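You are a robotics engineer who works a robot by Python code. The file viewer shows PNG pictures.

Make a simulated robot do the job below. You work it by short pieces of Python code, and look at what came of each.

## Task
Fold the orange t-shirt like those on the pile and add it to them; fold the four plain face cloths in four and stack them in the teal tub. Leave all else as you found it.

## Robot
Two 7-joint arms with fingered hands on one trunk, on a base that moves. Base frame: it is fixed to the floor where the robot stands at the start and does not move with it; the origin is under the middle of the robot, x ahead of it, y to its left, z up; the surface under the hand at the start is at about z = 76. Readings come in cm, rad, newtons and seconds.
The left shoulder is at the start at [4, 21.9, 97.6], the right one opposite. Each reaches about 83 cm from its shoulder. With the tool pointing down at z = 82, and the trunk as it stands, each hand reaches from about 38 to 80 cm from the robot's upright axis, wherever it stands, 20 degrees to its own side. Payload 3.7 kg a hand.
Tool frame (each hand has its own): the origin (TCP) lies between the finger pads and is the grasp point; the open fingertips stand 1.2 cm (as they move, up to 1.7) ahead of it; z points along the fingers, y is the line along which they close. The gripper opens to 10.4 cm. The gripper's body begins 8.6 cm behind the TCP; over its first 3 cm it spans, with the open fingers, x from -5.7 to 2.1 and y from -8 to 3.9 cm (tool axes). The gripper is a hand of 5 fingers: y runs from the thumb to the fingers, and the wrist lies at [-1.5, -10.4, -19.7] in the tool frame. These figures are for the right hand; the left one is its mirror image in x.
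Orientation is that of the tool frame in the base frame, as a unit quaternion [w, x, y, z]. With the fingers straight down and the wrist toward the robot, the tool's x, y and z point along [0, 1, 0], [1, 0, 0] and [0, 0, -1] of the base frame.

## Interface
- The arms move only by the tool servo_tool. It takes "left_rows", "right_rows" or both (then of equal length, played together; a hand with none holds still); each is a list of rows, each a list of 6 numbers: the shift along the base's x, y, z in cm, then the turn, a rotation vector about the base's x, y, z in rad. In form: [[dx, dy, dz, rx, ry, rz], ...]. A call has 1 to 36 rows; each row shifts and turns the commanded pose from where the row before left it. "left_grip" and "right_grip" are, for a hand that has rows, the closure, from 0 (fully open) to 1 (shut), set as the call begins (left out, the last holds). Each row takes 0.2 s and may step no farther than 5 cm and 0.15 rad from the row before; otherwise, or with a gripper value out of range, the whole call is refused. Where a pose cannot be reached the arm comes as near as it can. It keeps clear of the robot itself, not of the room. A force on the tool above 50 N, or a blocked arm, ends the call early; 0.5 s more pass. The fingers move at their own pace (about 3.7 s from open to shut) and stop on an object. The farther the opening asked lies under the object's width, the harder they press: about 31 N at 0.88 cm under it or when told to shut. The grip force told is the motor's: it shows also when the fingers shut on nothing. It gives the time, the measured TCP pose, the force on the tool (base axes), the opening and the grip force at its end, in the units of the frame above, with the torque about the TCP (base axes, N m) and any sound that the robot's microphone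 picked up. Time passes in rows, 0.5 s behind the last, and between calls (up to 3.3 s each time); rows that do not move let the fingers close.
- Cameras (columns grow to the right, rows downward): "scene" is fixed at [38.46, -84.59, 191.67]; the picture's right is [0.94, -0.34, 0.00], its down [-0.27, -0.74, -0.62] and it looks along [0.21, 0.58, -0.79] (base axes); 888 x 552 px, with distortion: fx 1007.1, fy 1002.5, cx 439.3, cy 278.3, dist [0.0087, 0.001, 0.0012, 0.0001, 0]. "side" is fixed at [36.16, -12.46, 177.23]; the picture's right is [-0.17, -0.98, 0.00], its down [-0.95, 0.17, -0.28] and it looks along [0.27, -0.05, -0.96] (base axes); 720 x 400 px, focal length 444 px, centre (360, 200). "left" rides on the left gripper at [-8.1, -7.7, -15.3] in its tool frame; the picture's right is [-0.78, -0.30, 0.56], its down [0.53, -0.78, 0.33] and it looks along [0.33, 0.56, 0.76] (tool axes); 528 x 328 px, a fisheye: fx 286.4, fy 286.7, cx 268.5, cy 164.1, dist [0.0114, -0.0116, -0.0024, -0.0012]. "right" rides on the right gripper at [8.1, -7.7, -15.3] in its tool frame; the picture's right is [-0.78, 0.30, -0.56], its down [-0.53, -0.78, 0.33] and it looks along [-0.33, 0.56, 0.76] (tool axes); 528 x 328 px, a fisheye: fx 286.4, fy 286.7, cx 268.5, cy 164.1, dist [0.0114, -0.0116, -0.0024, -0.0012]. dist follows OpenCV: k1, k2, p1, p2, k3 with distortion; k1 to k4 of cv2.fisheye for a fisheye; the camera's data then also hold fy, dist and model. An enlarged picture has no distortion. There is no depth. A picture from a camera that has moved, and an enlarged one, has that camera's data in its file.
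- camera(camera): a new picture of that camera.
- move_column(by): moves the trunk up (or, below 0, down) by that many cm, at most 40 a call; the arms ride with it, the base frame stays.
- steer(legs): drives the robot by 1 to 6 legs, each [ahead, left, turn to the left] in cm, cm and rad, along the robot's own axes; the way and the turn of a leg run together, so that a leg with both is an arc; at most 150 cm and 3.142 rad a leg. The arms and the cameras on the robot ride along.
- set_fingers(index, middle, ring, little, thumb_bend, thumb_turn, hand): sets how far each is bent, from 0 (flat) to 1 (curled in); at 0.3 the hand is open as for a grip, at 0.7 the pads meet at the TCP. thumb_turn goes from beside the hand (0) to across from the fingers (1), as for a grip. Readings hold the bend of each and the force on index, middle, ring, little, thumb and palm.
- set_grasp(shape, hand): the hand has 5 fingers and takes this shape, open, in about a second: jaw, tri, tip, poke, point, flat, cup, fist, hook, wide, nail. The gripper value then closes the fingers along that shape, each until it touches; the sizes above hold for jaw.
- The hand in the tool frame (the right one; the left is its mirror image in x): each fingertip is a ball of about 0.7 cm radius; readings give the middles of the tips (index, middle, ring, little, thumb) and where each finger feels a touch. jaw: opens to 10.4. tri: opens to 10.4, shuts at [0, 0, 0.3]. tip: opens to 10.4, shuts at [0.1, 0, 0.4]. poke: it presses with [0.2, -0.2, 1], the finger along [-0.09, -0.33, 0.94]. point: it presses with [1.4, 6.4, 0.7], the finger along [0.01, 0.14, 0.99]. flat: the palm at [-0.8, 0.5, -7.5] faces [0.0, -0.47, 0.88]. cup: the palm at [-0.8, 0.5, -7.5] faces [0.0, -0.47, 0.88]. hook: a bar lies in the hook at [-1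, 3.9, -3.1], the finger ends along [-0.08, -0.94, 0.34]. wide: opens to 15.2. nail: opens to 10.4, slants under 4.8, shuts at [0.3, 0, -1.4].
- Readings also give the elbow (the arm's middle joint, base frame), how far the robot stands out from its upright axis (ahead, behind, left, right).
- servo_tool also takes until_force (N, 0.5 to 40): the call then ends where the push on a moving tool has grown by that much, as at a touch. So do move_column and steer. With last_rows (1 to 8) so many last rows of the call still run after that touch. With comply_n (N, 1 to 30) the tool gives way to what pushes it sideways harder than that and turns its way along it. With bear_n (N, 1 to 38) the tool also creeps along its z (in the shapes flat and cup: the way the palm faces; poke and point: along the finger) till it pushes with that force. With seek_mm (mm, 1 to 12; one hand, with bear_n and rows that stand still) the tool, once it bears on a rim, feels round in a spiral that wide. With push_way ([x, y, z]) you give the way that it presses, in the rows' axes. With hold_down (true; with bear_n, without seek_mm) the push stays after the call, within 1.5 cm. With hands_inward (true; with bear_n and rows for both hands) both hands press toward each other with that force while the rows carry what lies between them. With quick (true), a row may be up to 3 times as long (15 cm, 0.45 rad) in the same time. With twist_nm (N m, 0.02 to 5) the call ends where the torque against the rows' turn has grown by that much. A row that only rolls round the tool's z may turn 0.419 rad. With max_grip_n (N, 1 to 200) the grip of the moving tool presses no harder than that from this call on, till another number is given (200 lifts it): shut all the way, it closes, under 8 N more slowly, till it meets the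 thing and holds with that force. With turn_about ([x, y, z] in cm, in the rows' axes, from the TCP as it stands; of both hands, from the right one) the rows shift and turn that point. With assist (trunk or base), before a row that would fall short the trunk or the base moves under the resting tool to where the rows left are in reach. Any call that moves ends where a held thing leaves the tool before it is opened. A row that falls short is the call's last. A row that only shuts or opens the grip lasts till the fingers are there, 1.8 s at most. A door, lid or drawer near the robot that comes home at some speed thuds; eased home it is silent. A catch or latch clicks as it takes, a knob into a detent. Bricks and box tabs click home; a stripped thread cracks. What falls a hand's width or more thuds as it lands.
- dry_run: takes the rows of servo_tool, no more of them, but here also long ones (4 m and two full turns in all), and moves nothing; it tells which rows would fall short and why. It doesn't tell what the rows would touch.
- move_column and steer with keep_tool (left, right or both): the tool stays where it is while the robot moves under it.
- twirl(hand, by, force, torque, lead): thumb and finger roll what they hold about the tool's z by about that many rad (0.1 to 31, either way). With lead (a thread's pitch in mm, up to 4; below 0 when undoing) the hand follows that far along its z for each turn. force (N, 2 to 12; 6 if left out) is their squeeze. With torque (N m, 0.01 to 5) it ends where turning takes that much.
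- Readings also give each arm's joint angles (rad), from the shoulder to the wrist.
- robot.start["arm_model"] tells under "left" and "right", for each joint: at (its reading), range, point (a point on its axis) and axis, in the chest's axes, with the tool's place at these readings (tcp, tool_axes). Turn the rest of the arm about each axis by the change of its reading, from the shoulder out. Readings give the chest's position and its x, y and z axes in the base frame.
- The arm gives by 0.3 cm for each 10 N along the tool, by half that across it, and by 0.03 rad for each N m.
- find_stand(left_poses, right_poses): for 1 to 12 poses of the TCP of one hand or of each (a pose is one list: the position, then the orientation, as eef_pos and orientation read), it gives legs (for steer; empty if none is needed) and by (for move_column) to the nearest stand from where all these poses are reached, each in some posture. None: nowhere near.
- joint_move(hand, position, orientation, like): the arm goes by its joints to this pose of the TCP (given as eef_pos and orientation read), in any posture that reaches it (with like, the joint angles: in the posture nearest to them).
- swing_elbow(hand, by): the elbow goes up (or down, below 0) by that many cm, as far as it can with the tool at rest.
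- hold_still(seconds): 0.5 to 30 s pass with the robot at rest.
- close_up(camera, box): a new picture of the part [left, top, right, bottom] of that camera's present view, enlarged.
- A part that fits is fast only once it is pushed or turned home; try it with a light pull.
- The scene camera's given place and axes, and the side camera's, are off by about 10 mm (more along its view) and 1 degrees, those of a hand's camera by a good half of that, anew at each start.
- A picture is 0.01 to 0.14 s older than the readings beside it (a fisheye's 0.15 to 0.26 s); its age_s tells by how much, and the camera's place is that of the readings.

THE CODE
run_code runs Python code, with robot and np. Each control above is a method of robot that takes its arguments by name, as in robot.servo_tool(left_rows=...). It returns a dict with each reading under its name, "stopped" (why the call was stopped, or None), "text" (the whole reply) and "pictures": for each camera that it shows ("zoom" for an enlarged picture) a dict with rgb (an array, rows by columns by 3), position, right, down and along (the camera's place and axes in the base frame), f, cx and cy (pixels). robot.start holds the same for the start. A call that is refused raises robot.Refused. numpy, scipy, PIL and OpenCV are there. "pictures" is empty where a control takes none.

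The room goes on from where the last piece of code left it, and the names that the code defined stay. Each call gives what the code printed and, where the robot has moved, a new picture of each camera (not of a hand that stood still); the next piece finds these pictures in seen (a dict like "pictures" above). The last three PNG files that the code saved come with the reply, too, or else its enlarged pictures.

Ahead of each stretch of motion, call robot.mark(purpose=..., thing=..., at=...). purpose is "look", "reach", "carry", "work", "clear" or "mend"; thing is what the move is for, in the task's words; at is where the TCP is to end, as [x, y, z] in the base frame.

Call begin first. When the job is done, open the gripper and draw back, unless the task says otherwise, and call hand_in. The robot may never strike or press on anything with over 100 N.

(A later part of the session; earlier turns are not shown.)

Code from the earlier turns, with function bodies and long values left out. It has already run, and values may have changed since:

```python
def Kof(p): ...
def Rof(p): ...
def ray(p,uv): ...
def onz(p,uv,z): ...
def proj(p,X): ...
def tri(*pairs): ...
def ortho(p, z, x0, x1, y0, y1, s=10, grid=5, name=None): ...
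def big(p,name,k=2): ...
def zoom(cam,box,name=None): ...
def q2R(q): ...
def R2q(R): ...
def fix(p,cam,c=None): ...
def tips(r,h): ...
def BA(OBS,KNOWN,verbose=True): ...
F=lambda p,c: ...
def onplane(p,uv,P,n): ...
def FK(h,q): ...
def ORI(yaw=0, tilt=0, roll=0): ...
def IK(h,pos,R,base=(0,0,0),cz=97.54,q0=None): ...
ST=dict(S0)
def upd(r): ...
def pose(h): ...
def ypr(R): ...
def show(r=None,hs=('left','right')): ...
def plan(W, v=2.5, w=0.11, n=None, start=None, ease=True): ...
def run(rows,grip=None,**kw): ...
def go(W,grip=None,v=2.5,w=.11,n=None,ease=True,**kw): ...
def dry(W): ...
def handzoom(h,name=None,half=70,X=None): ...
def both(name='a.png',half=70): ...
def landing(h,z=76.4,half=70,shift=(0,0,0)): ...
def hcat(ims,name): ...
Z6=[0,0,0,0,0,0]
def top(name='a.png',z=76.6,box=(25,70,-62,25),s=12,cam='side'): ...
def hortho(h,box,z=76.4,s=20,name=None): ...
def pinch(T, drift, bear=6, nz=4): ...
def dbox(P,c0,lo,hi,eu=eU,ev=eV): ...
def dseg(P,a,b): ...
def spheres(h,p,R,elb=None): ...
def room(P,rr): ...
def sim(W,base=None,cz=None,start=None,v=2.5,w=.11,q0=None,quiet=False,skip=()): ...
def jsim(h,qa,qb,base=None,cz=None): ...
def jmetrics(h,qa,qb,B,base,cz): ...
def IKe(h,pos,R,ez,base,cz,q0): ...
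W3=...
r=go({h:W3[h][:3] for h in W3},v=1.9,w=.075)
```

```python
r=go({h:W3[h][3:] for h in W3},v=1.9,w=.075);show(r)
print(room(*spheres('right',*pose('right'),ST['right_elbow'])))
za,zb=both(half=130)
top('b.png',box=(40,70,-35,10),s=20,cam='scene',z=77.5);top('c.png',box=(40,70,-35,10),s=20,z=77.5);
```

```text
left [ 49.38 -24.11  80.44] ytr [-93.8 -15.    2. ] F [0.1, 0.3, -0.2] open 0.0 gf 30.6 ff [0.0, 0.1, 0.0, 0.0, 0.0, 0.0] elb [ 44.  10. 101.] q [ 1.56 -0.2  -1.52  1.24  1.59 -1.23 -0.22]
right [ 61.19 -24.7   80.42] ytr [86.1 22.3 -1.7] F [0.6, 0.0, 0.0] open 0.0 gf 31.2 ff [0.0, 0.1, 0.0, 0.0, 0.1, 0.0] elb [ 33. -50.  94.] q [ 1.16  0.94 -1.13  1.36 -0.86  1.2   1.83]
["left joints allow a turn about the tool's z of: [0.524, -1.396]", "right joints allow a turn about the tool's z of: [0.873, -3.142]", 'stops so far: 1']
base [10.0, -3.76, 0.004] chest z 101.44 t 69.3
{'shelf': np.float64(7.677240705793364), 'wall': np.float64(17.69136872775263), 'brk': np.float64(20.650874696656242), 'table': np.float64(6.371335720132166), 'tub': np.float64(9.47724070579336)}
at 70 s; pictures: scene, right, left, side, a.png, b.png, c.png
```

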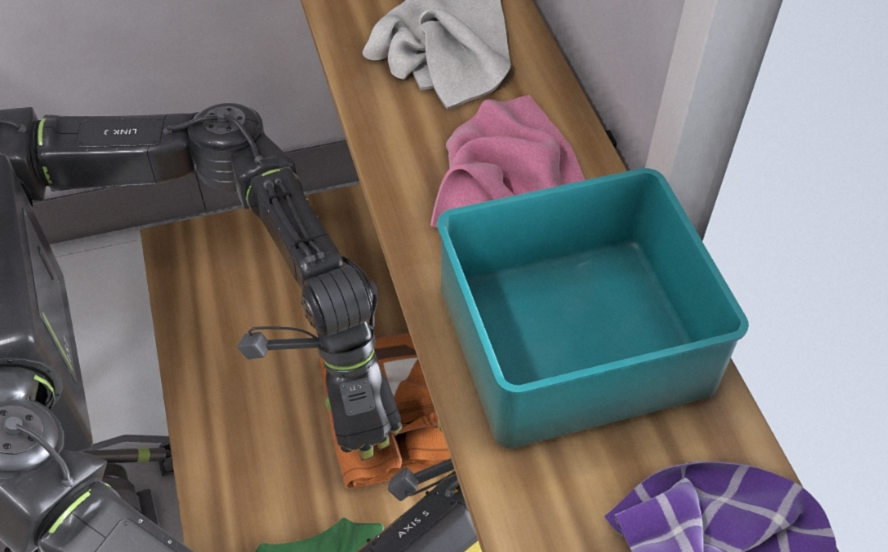

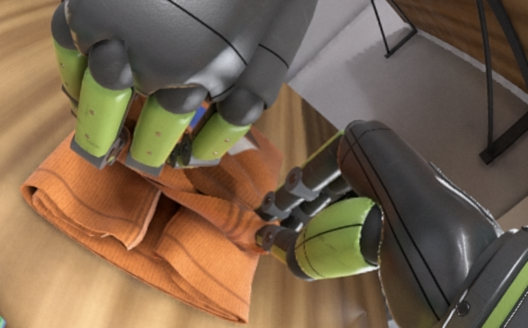

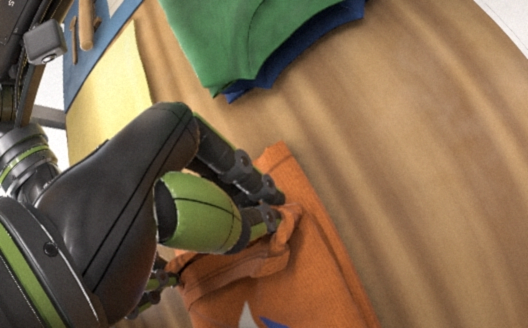

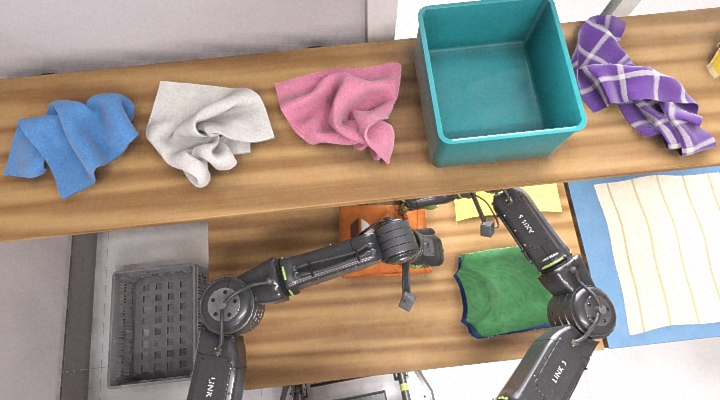

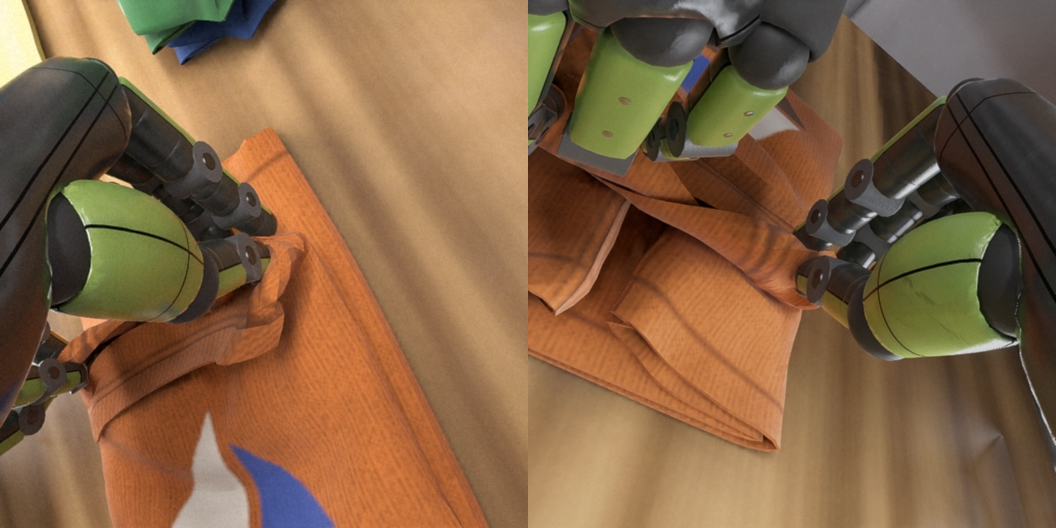

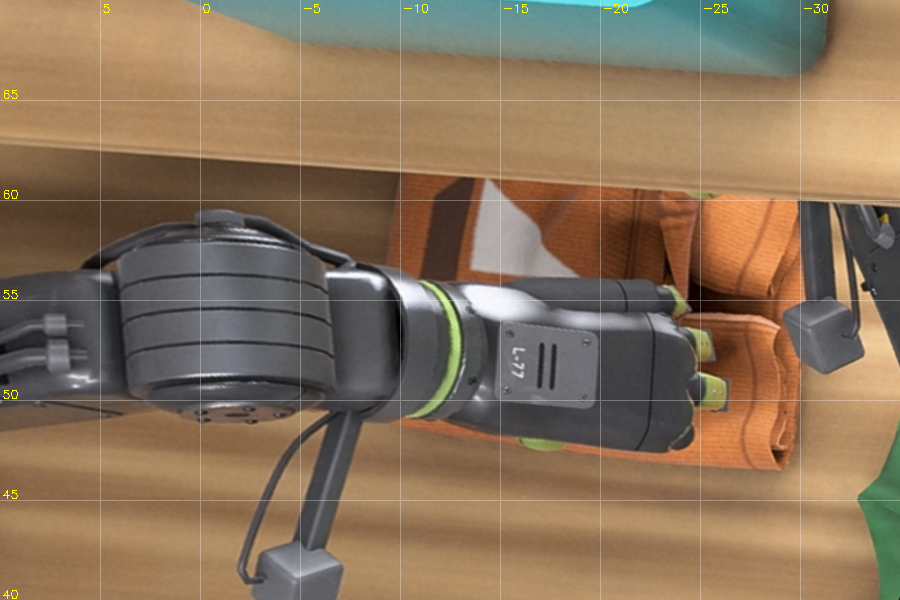

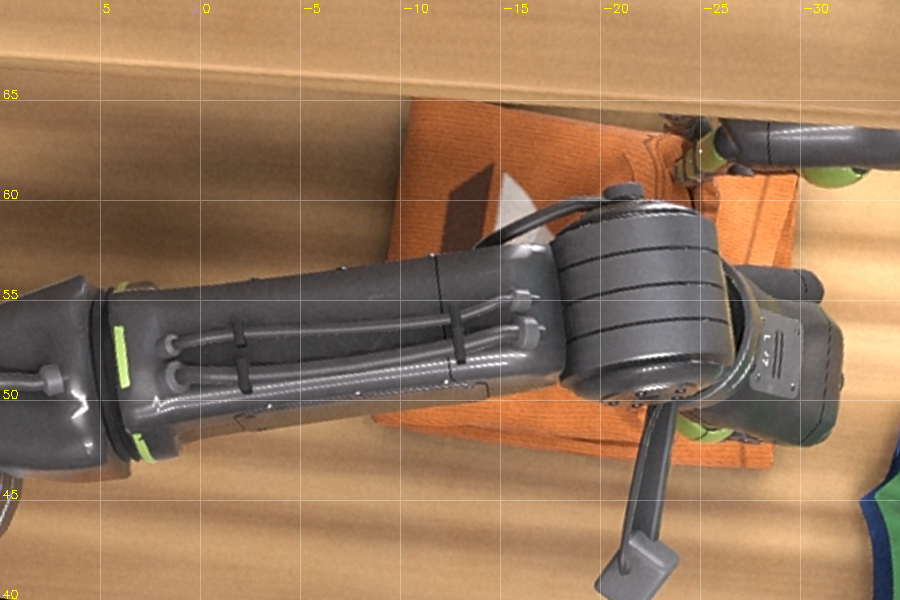

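```python
robot.mark(purpose='clear',thing='orange t-shirt',at=[61,-26.7,80.5])
r=go({'left':[((49.3,-26.1,80.6),ORI(-94,-10,3))],'right':[((61.1,-26.7,80.5),ORI(86,14,0))]},grip=.66,n=7);show(r)
za,zb=both(half=130)
top('b.png',box=(40,70,-35,10),s=20,cam='scene',z=77.5);
```

```text
left [ 49.35 -26.1   80.66] ytr [-94.1 -10.3   2.9] F [-0.2, 0.2, -0.1] open 3.49 gf 0.0 ff [0.0, 0.1, 0.1, 0.0, 0.1, 0.0] elb [ 44.  10. 100.] q [ 1.53 -0.2  -1.5   1.24  1.56 -1.16 -0.23]
right [ 61.21 -26.7   80.42] ytr [86.1 14.1 -0.2] F [0.1, 0.1, -0.5] open 3.7 gf 0.0 ff [0.0, 0.1, 0.0, 0.0, 0.1, 0.1] elb [ 34. -50.  96.] q [ 1.24  0.93 -1.18  1.35 -0.96  1.28  1.91]
["left joints allow a turn about the tool's z of: [0.524, -1.396]", "right joints allow a turn about the tool's z of: [0.698, -3.316]", 'stops so far: 1']
base [10.0, -3.76, 0.004] chest z 101.44 t 72.1
at 72 s; pictures: scene, right, left, side, a.png, b.png
```

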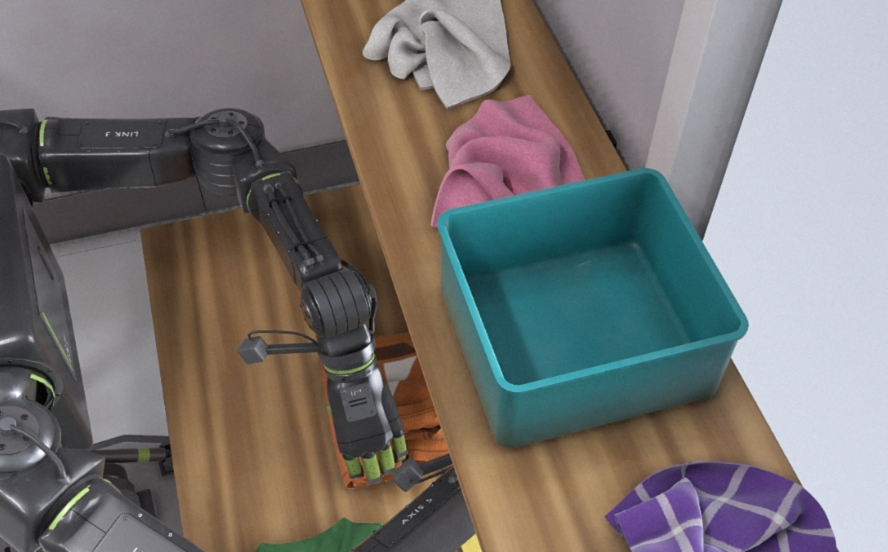

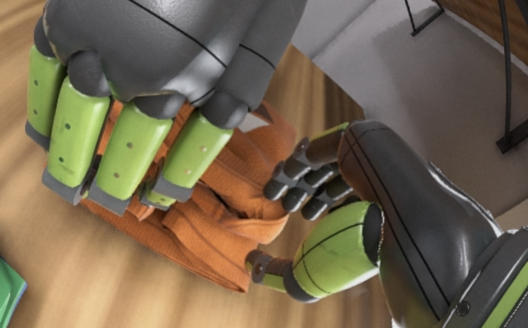

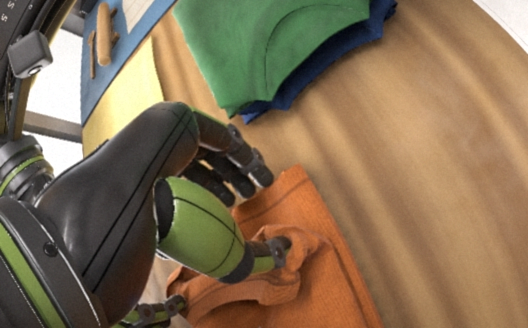

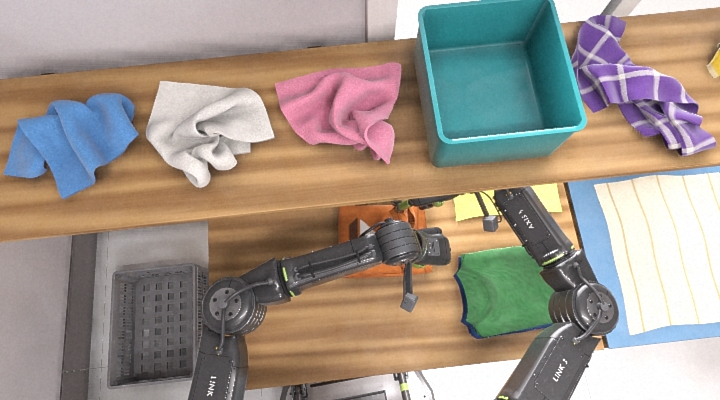

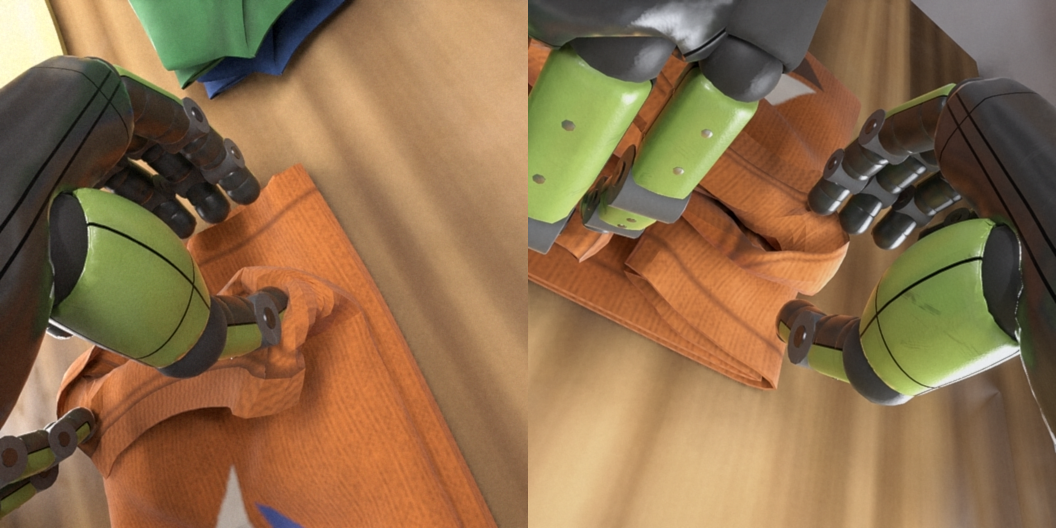

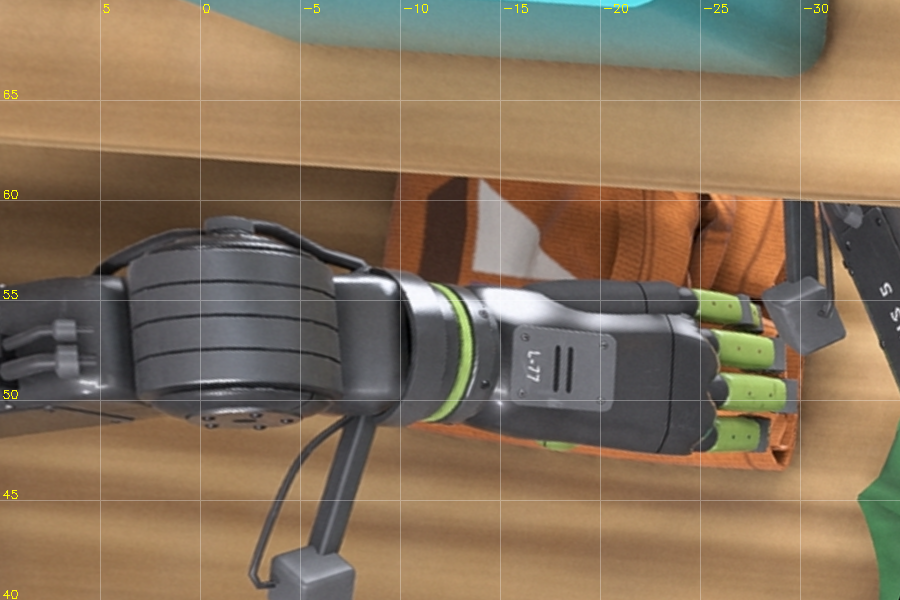

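```python
robot.mark(purpose='work',thing='orange t-shirt, smooth the collar',at=[60.2,-32,80.2])
r=go({'left':[((49.6,-28,80.4),ORI(-94,-2,3)),((50.0,-31.3,80.3),ORI(-94,5,3))],'right':[((60.6,-28.2,80.1),ORI(86,4,0)),((60.2,-32,80.1),ORI(86,0,0))]},v=1.2);show(r)
za,zb=both(half=150)
top('b.png',box=(40,70,-35,10),s=20,cam='scene',z=77.5);
```

```text
left [ 50.02 -31.26  80.27] ytr [-93.9   4.9   3.3] F [0.1, 0.2, 0.1] open 3.49 gf 0.1 ff [0.1, 0.1, 0.1, 0.0, 0.0, 0.1] elb [44. 10. 98.] q [ 1.46 -0.21 -1.5   1.21  1.58 -0.89 -0.3 ]
right [ 60.11 -32.03  80.17] ytr [86.  -0.1 -0.1] F [0.4, 0.1, 0.2] open 3.7 gf 0.0 ff [0.1, 0.0, 0.0, 0.0, 0.0, 0.0] elb [ 33. -51.  98.] q [ 1.34  0.98 -1.26  1.38 -1.14  1.38  1.99]
["left joints allow a turn about the tool's z of: [0.524, -1.396]", "right joints allow a turn about the tool's z of: [0.698, -3.142]", 'stops so far: 1']
base [10.0, -3.76, 0.004] chest z 101.44 t 74.2
at 74 s; pictures: scene, right, left, side, a.png, b.png
```

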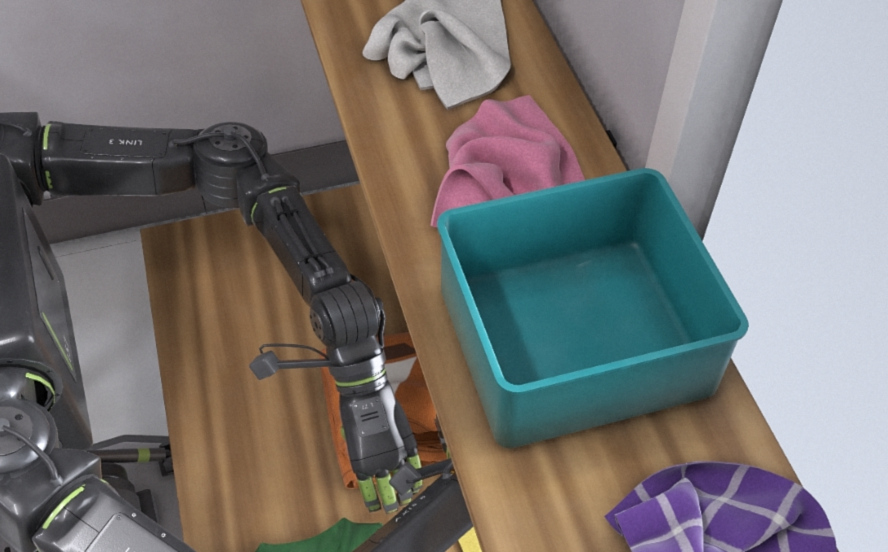

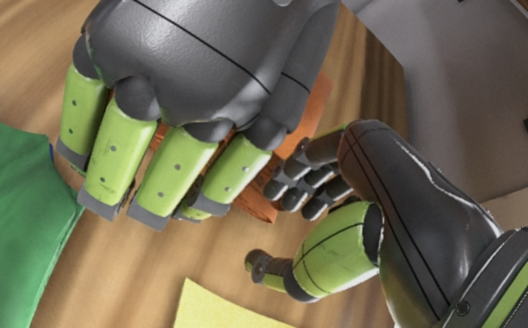

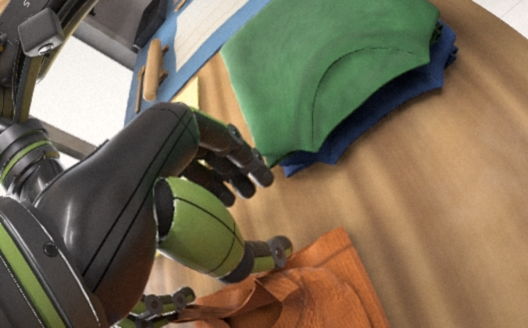

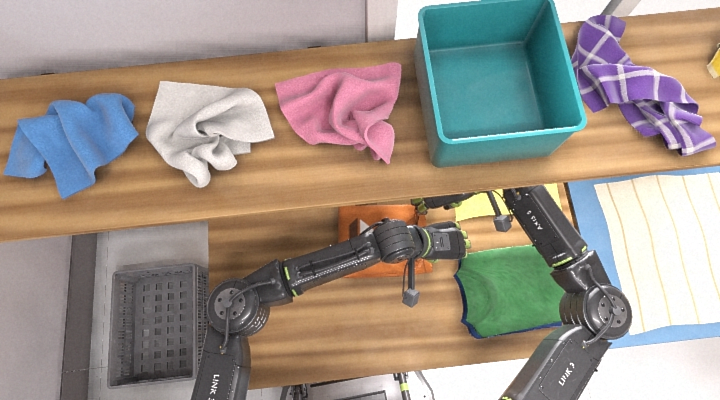

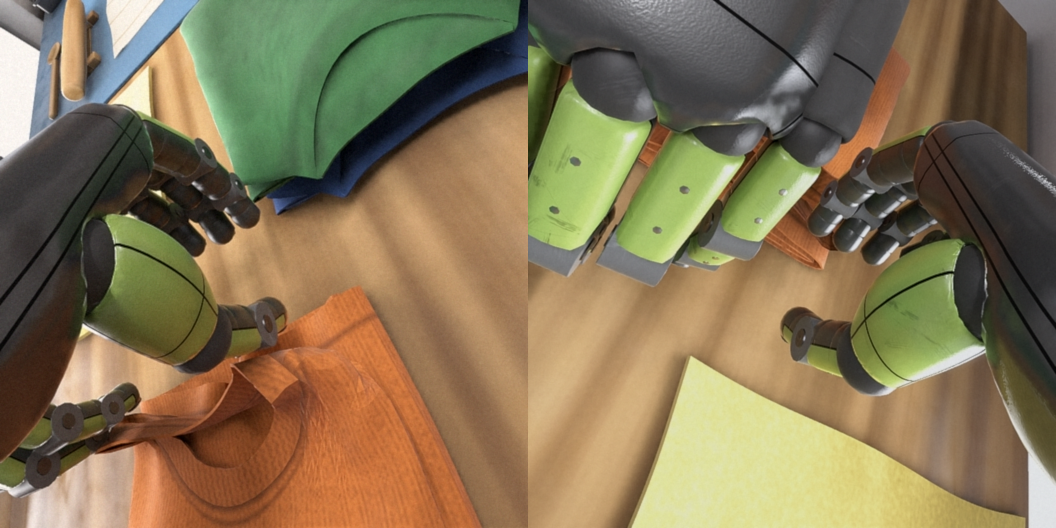

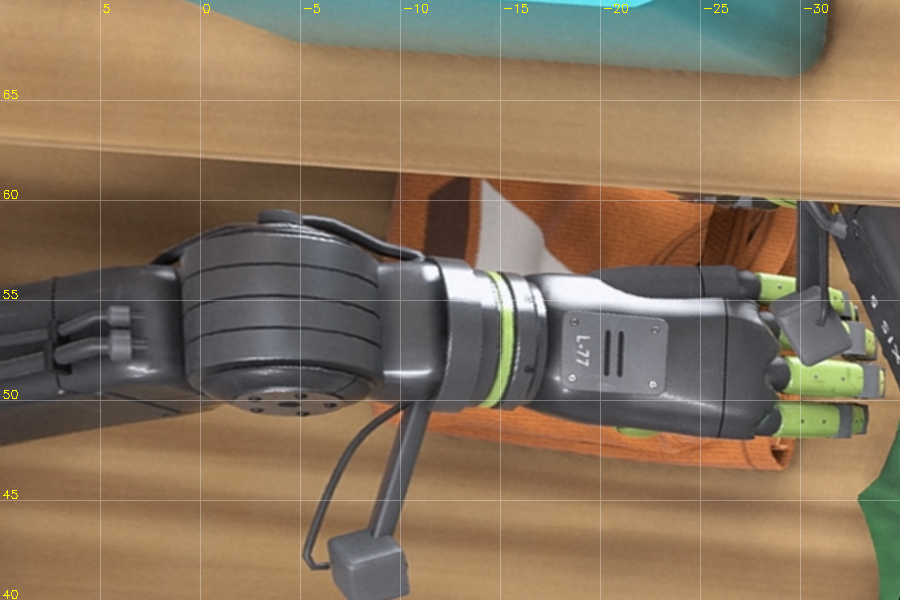

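```python
W={'left':[((47,-26,84.5),ORI(-90,10,8)),((45,-5,88),ORI(-65,10,5)),((46,16,90),ORI(-30,10,0))],
   'right':[((59.8,-30.5,83.5),ORI(86,14,0)),((58,-20,83.5),ORI(86,14,0)),((56.2,-11.3,81.8),ORI(85,4,0))]}
sim(W);
robot.mark(purpose='reach',thing='orange t-shirt, folded edge',at=[56.2,-11.3,77.5])
r=go(W,grip={'left':.69,'right':.52});show(r)
top('b.png',box=(40,70,-35,10),s=20,z=77.5);top('c.png',box=(40,70,-35,10),s=20,cam='scene',z=77.5);
hcat([landing('right',z=77,half=120)],'a.png')
```

```text
left rows 24 ikerr 1.5 {'shelf': (4.7, 0)} q [ 0.68  0.99 -0.19  2.46  1.28 -1.58  0.51] elb [26. 45. 89.]
right rows 24 ikerr 0.0 {'shelf': (1.6, 20), 'tub': (3.5, 2)} q [ 1.39  0.76 -1.36  1.73 -1.3   1.07  2.54] elb [ 38. -46.  98.]
hands apart 1.8 0
left [45.62  9.63 89.62] ytr [-40.9  10.3   1.3] F [0.0, 0.2, 0.0] open 3.23 gf 0.0 ff [0.0, 0.0, 0.0, 0.0, 0.0, 0.0] elb [ 27.  47. 103.] q [ 1.63  1.21 -1.35  2.51  1.28 -1.06  0.7 ]
right [ 56.63 -13.    82.33] ytr [85.1  6.1  0. ] F [0.2, -0.1, -0.1] open 4.94 gf 0.2 ff [0.0, 0.0, 0.1, 0.0, 0.1, 0.0] elb [ 37. -47.  97.] q [ 1.37  0.79 -1.32  1.71 -1.25  1.08  2.47]
['left hand out of reach, approached as far as the arm can: row 21 (row 21: joint 4 at its end (1 is at the shoulder); short by 1.8 cm and 0.052 rad)', "left joints allow a turn about the tool's z of: [3.84, 0.0]", "right joints allow a turn about the tool's z of: [0.349, -5.76]", 'stops so far: 1']
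base [10.0, -3.76, 0.004] chest z 101.43 t 79.6
at 80 s; pictures: scene, right, left, side, b.png, c.png, a.png
```

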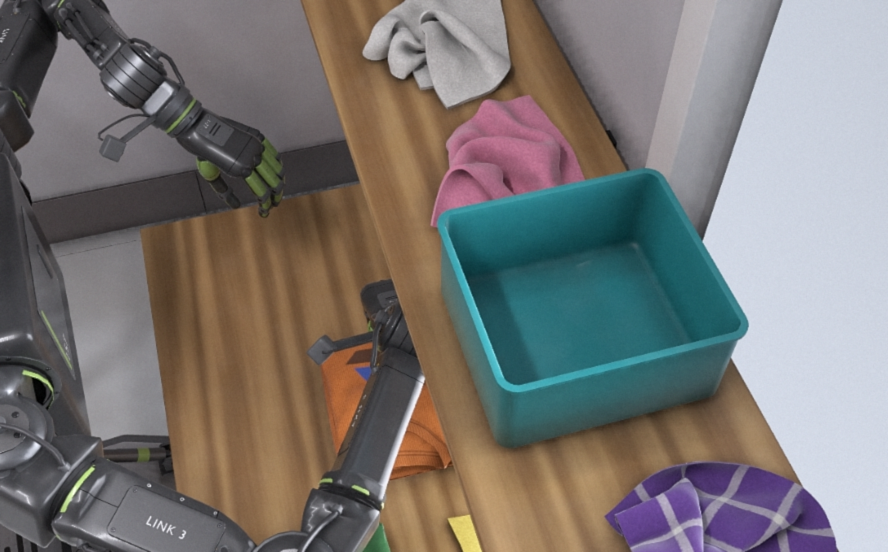

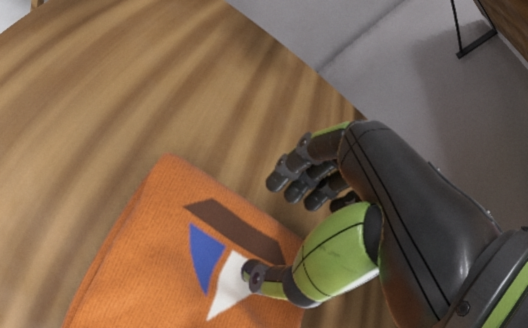

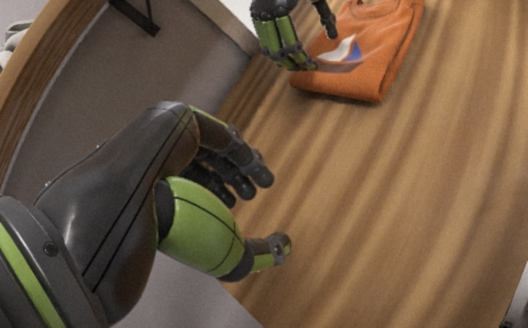

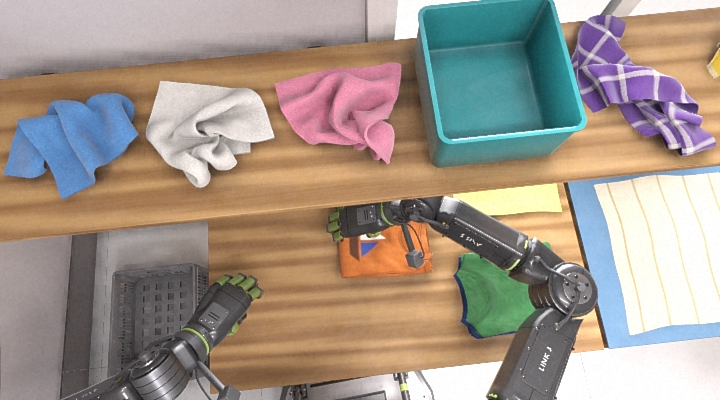

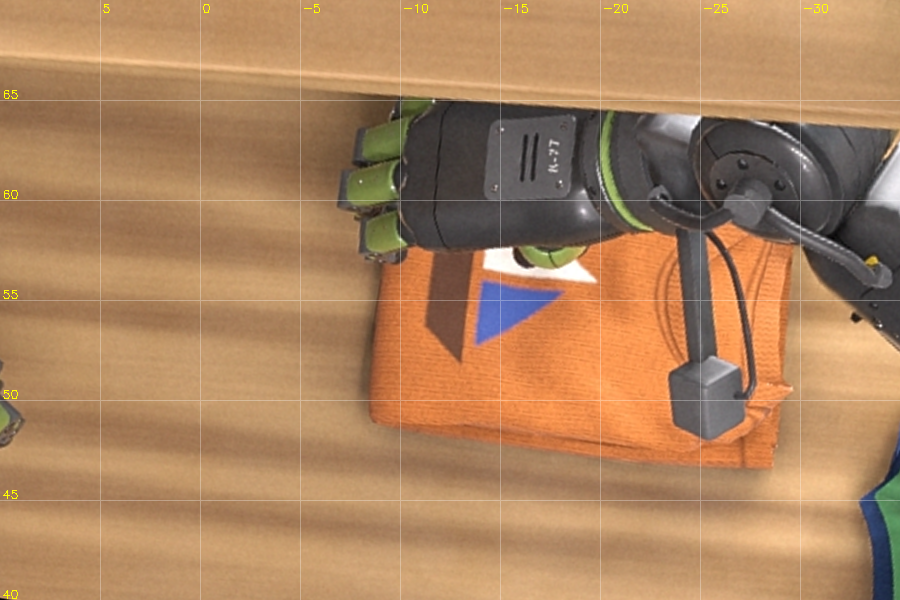

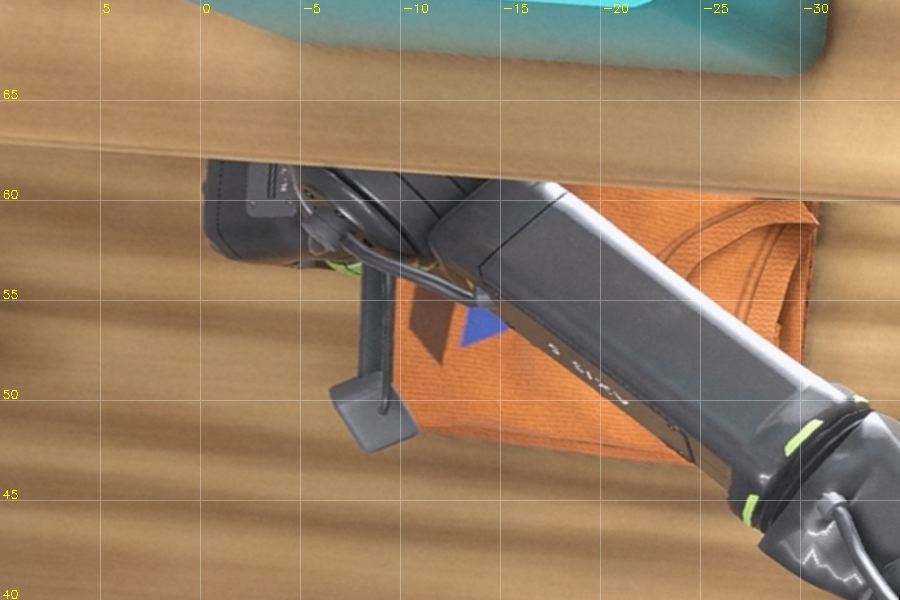

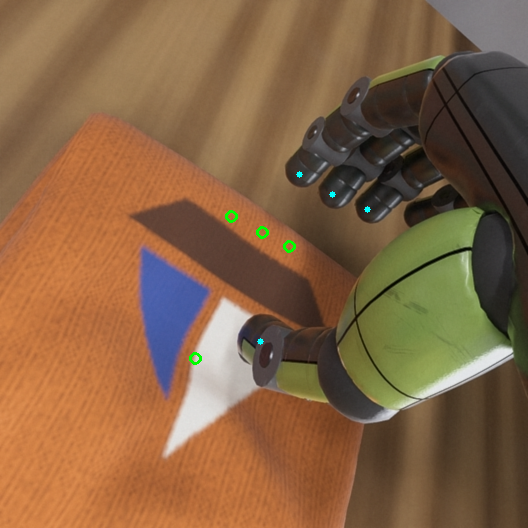

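```python
st={'right':((56.7,-11.8,77.5),ORI(83))}
Wa={'right':[((55.5,-12.6,82),ORI(85,8)),((51,-15.5,87),ORI(92,12)),((45,-19,89),ORI(105,0))]}
qq=sim(Wa,start=st)
Wb={'right':[((42,-22,104),ORI(140,-22)),((41,-25,102),ORI(185,-30)),((40.3,-29,101),ORI(235,-25)),((40.2,-33,100.5),ORI(269,-15))]}
st={'right':((45,-19,107),ORI(105,0))}
for i in range(4):
    qq=sim({'right':Wb['right'][i:i+1]},start=st,cz=119.4,q0=qq);st={'right':Wb['right'][i]}
Wc={'right':[((40.2,-39,96),ORI(269,-17)),((40.1,-47,89),ORI(269,-22)),((40.1,-52.5,82),ORI(269,-25))]}
qq=sim(Wc,start=st,cz=119.4,q0=qq)
zoom('left',[270,0,440,110],'a.png');
```

```text
right rows 10 ikerr 0.0 {'shelf': (-1.3, 6), 'table': (4.9, 0), 'tub': (3.0, 4)} q [ 1.47  1.01 -1.2   2.02 -1.03  1.4   2.35] elb [ 33. -51. 100.]
right rows 8 ikerr 0.0 {} q [ 1.53  0.9  -1.28  2.19 -1.19  1.68  2.04] elb [ 35. -49. 119.]
right rows 9 ikerr 0.0 {} q [ 1.48  1.01 -1.26  2.38 -1.32  1.8   1.32] elb [ 33. -51. 118.]
right rows 10 ikerr 0.0 {} q [ 1.43  1.16 -1.25  2.4  -1.4   1.94  0.3 ] elb [ 29. -54. 118.]
right rows 7 ikerr 0.0 {} q [ 1.72  1.23 -1.61  2.43 -1.6   1.96 -0.37] elb [ 27. -55. 121.]
right rows 13 ikerr 0.0 {'shelf': (3.4, 8)} q [ 1.41  1.64 -1.95  1.9  -1.97  1.14 -1.14] elb [ 14. -57. 119.]
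at 80 s; pictures: a.png
```

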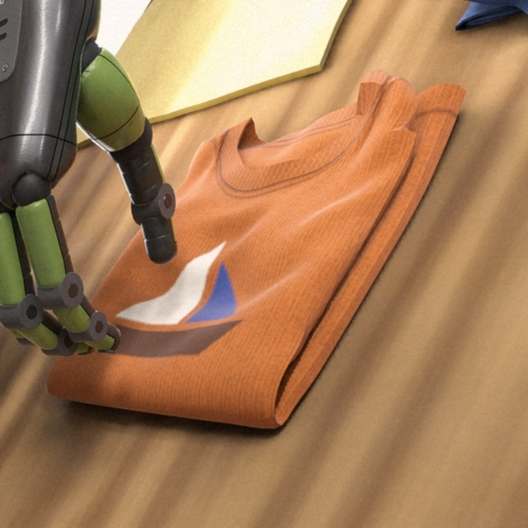

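```python
r=go({'right':[((56.5,-11.6,80),ORI(83,1)),((56.5,-11.5,78.0),ORI(83,0))]},v=1.3)
r=run({'right':[Z6]*4},bear_n=5.5);show(r,['right'])
a=landing('right',z=76.2,half=110)
r=run({'right':[[-.01,-.1,0,0,0,0]]*8+[Z6]*3},grip=1.0,bear_n=5.5);show(r,['right']);print(ST['right_fingertips'])
hcat([a,handzoom('right',half=110)['rgb'],zoom('left',[270,0,440,110])['rgb']],'a.png')
Wa={'right':[((55.0,-12.8,81.5),ORI(83,14,-4)),((50.5,-15.5,86),ORI(83,20,-8)),((44.5,-19,88),ORI(90,5,0))]}
qq=sim(Wa)
```

```text
right [ 56.49 -11.5   77.66] ytr [83.2 -0.2 -0.2] F [0.4, 0.4, 3.8] open 4.97 gf 0.0 ff [0.1, 0.0, 0.1, 0.1, 0.0, 0.1] elb [ 39. -45.  96.] q [ 1.36  0.72 -1.41  1.71 -1.4   1.05  2.58]
["right joints allow a turn about the tool's z of: [0.175, -5.76]", 'stops so far: 1']
base [10.0, -3.76, 0.004] chest z 101.43 t 82.0
right [ 56.42 -12.29  77.53] ytr [83.3 -0.2 -0.4] F [0.8, -0.3, 4.8] open 0.36 gf 31.3 ff [0.1, 0.1, 0.0, 0.0, 0.1, 0.1] elb [ 38. -46.  96.] q [ 1.36  0.74 -1.41  1.71 -1.4   1.05  2.57]
["right joints allow a turn about the tool's z of: [0.175, -5.585]", 'stops so far: 1']
base [10.0, -3.76, 0.004] chest z 101.43 t 84.7
[[0.58, 0.1, 0.29], [-1.0, -0.2, 0.3], [-2.83, 0.13, 0.13], [-4.37, 0.14, -1.22], [0.04, -1.6, 0.14]]
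right rows 10 ikerr 0.0 {'shelf': (4.0, 3), 'table': (4.6, 0)} q [ 1.41  1.15 -1.19  2.14 -1.09  1.19  2.53] elb [ 29. -54. 100.]
hands apart 18.2 3
at 85 s; pictures: scene, right, side, a.png
```

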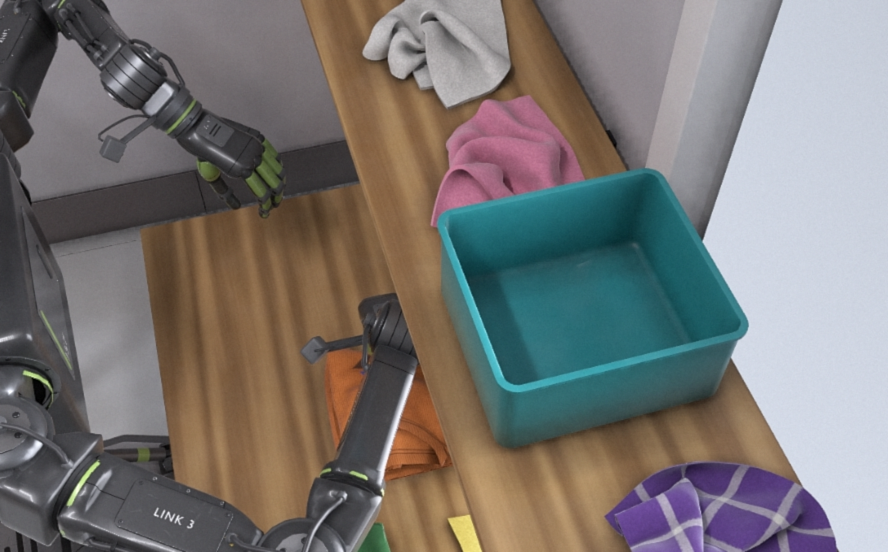

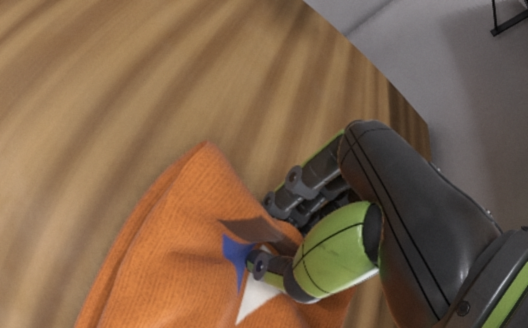

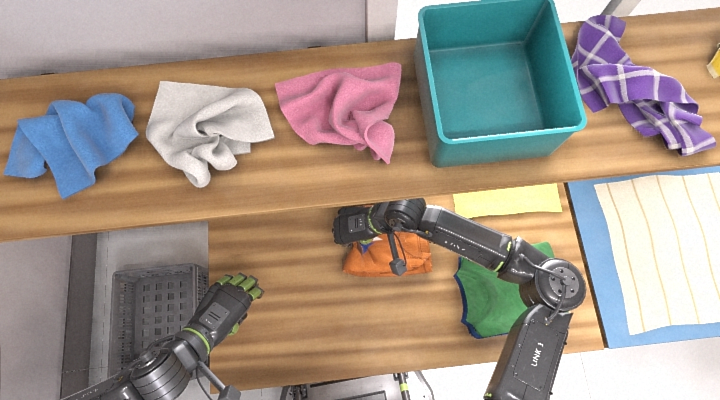

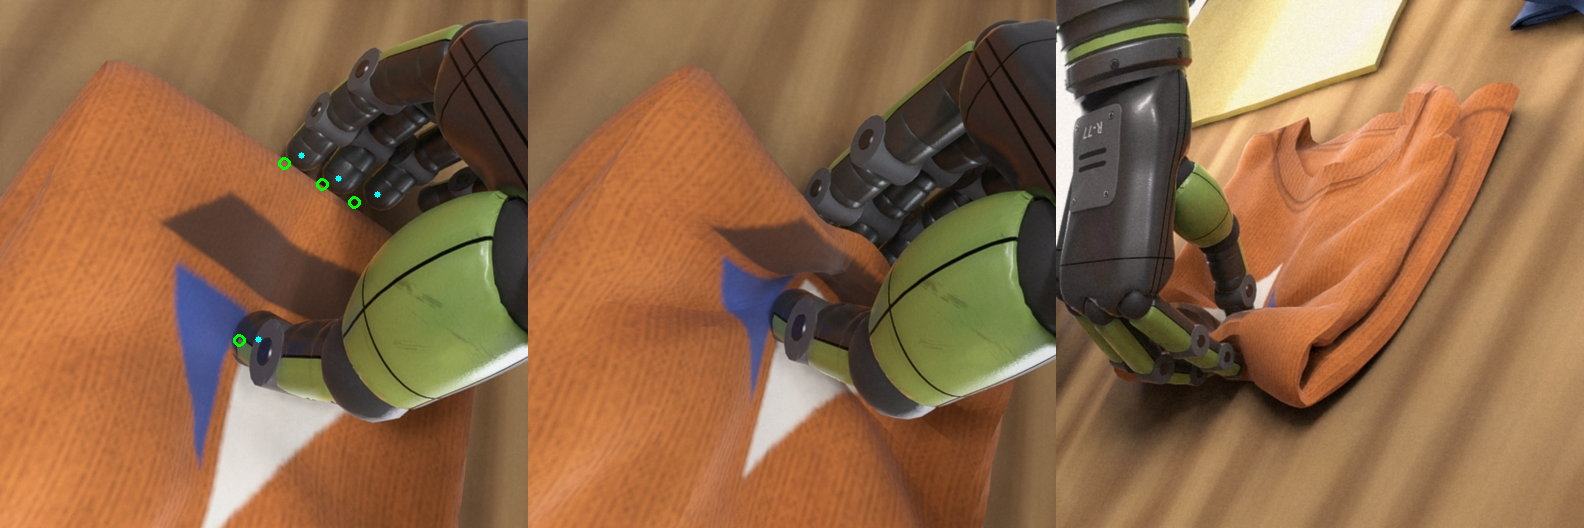

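```python
robot.mark(purpose='carry',thing='orange t-shirt',at=[40.1,-52.5,82])
r=go(Wa,v=1.8,w=.08);show(r,['right'])
hcat([handzoom('right',half=150)['rgb'],zoom('left',[270,0,480,130])['rgb']],'a.png')
```

```text
right [ 44.5  -19.07  87.82] ytr [89.9  5.2  0.5] F [0.3, 0.3, -0.3] open 0.0 gf 30.8 ff [0.0, 0.0, 0.1, 0.1, 0.0, 0.0] elb [ 29. -54. 100.] q [ 1.39  1.14 -1.17  2.13 -1.1   1.19  2.53]
["right joints allow a turn about the tool's z of: [0.349, -4.189]", 'stops so far: 1']
base [10.0, -3.76, 0.004] chest z 101.41 t 88.0
at 88 s; pictures: scene, right, side, a.png
```

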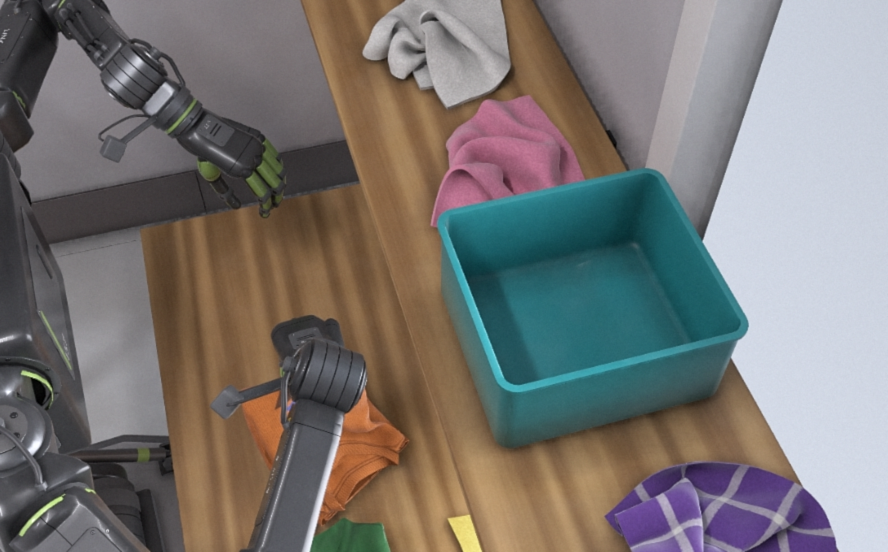

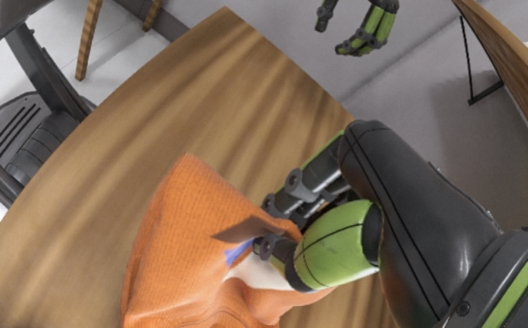

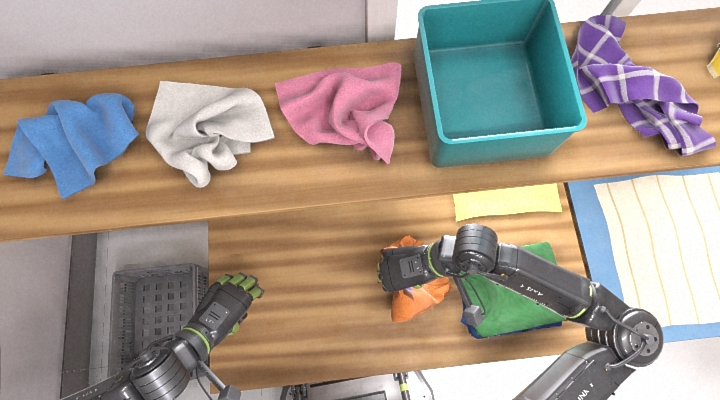

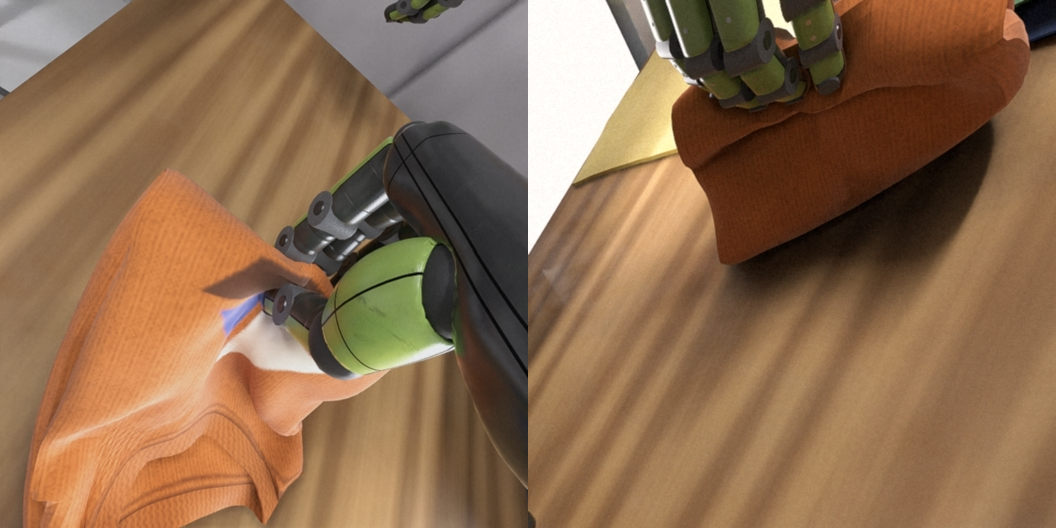

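```python
r=upd(robot.move_column(by=20));show(r)
Wb={'right':[((42.5,-21,104.5),ORI(135,-22)),((41.5,-24,102.5),ORI(180,-32)),((40.6,-27,101.5),ORI(230,-32)),((40.2,-29,101),ORI(269,-28))]}
sim(Wb);dry(Wb)
hcat([zoom('scene',[180,250,460,552])['rgb'],zoom('left',[270,0,528,200])['rgb']],'a.png')
```

```text
left [ 45.73   9.56 109.55] ytr [-40.9  10.3   1.2] F [-0.3, 0.1, -0.1] open 3.23 gf 0.1 ff [0.0, 0.0, 0.0, 0.0, 0.0, 0.1] elb [ 27.  47. 123.] q [ 1.62  1.21 -1.35  2.51  1.28 -1.06  0.7 ]
right [ 44.53 -19.12 107.73] ytr [89.7  5.3  0.6] F [0.0, -0.2, -0.7] open 0.0 gf 31.1 ff [0.0, 0.0, 0.0, 0.0, 0.1, 0.1] elb [ 29. -54. 120.] q [ 1.4   1.14 -1.18  2.13 -1.09  1.19  2.53]
['stops so far: 1']
base [10.01, -3.76, 0.004] chest z 121.44 t 92.8
right rows 36 ikerr 0.0 {} q [ 1.4   1.26 -1.31  2.44 -1.58  1.82 -0.39] elb [ 26. -55. 120.]
hands apart 19.8 9
every row is in reach
right fingertips at the last pose, as now bent (base frame): [[40.9, -29.0, 100.6], [39.1, -28.7, 100.8], [37.5, -28.9, 101.1], [35.9, -29.7, 102.1], [40.2, -27.7, 101.7]]
at 93 s; pictures: scene, right, left, side, a.png
```

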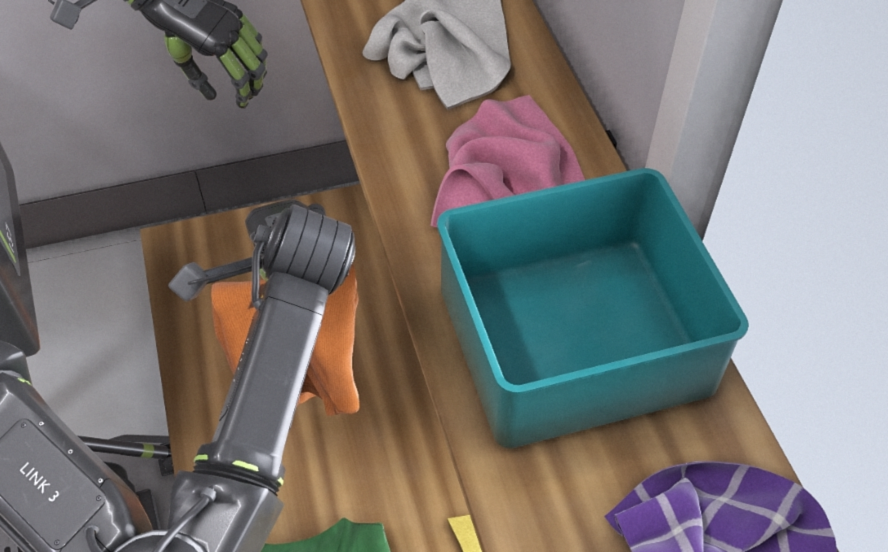

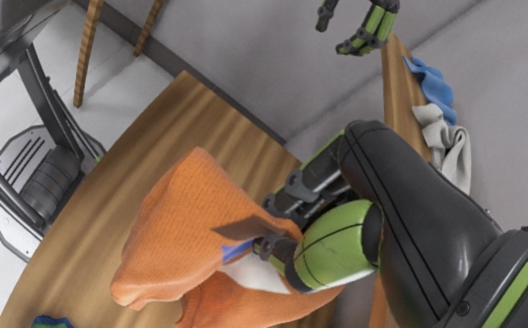

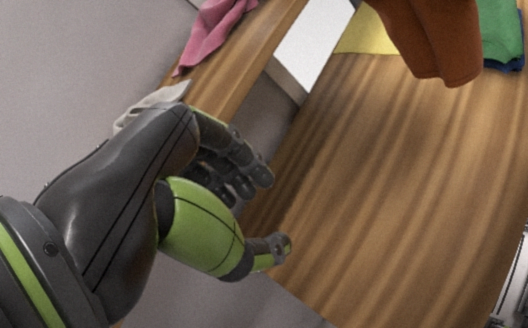

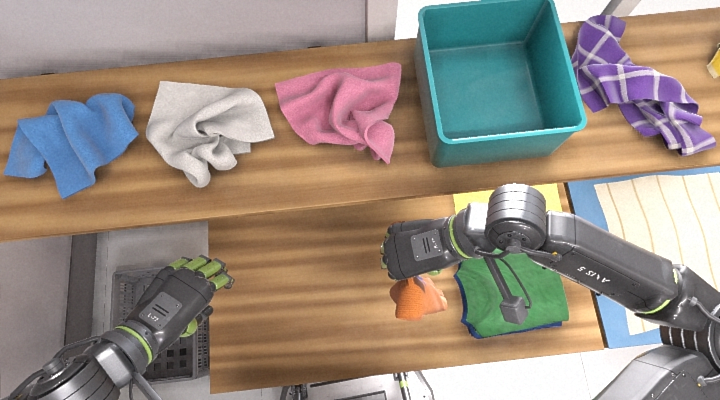

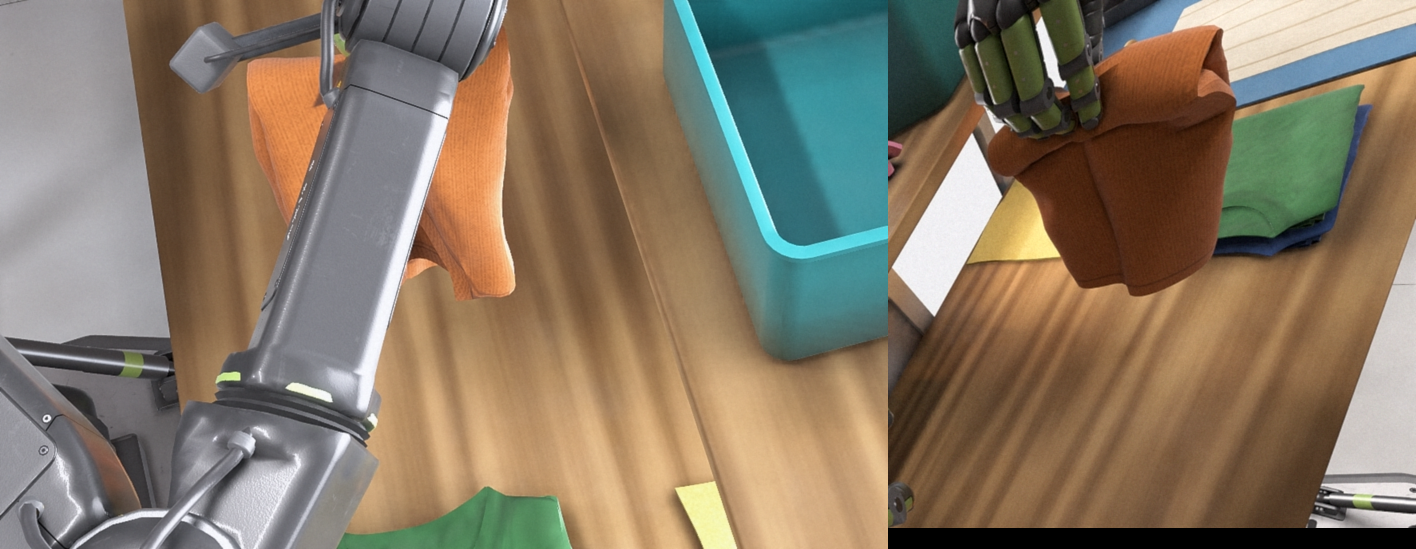

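```python
pr=robot.camera(camera='right')['pictures']['right']
print('stool legs',onz(fix(pr,'right'),[(77,105),(136,53)],0).round(0))
r=go(Wb,v=2,w=.12);show(r,['right'])
za=zoom('scene',[150,250,430,552]);zb=zoom('left',[270,0,528,200])
hcat([za['rgb'],zb['rgb']],'a.png')
```

```text
stool legs [[-14.  43.   0.]
 [-12.  95.  -0.]]
right [ 40.15 -28.93 101.11] ytr [-91.  -28.1  -0.3] F [0.5, -0.6, -1.2] open 0.0 gf 30.6 ff [0.1, 0.0, 0.0, 0.0, 0.0, 0.0] elb [ 26. -55. 120.] q [ 1.4   1.24 -1.3   2.43 -1.57  1.83 -0.38]
["right joints allow a turn about the tool's z of: [4.363, -0.175]", 'stops so far: 1']
base [10.0, -3.76, 0.004] chest z 121.4 t 102.6
at 103 s; pictures: scene, right, side, a.png
```

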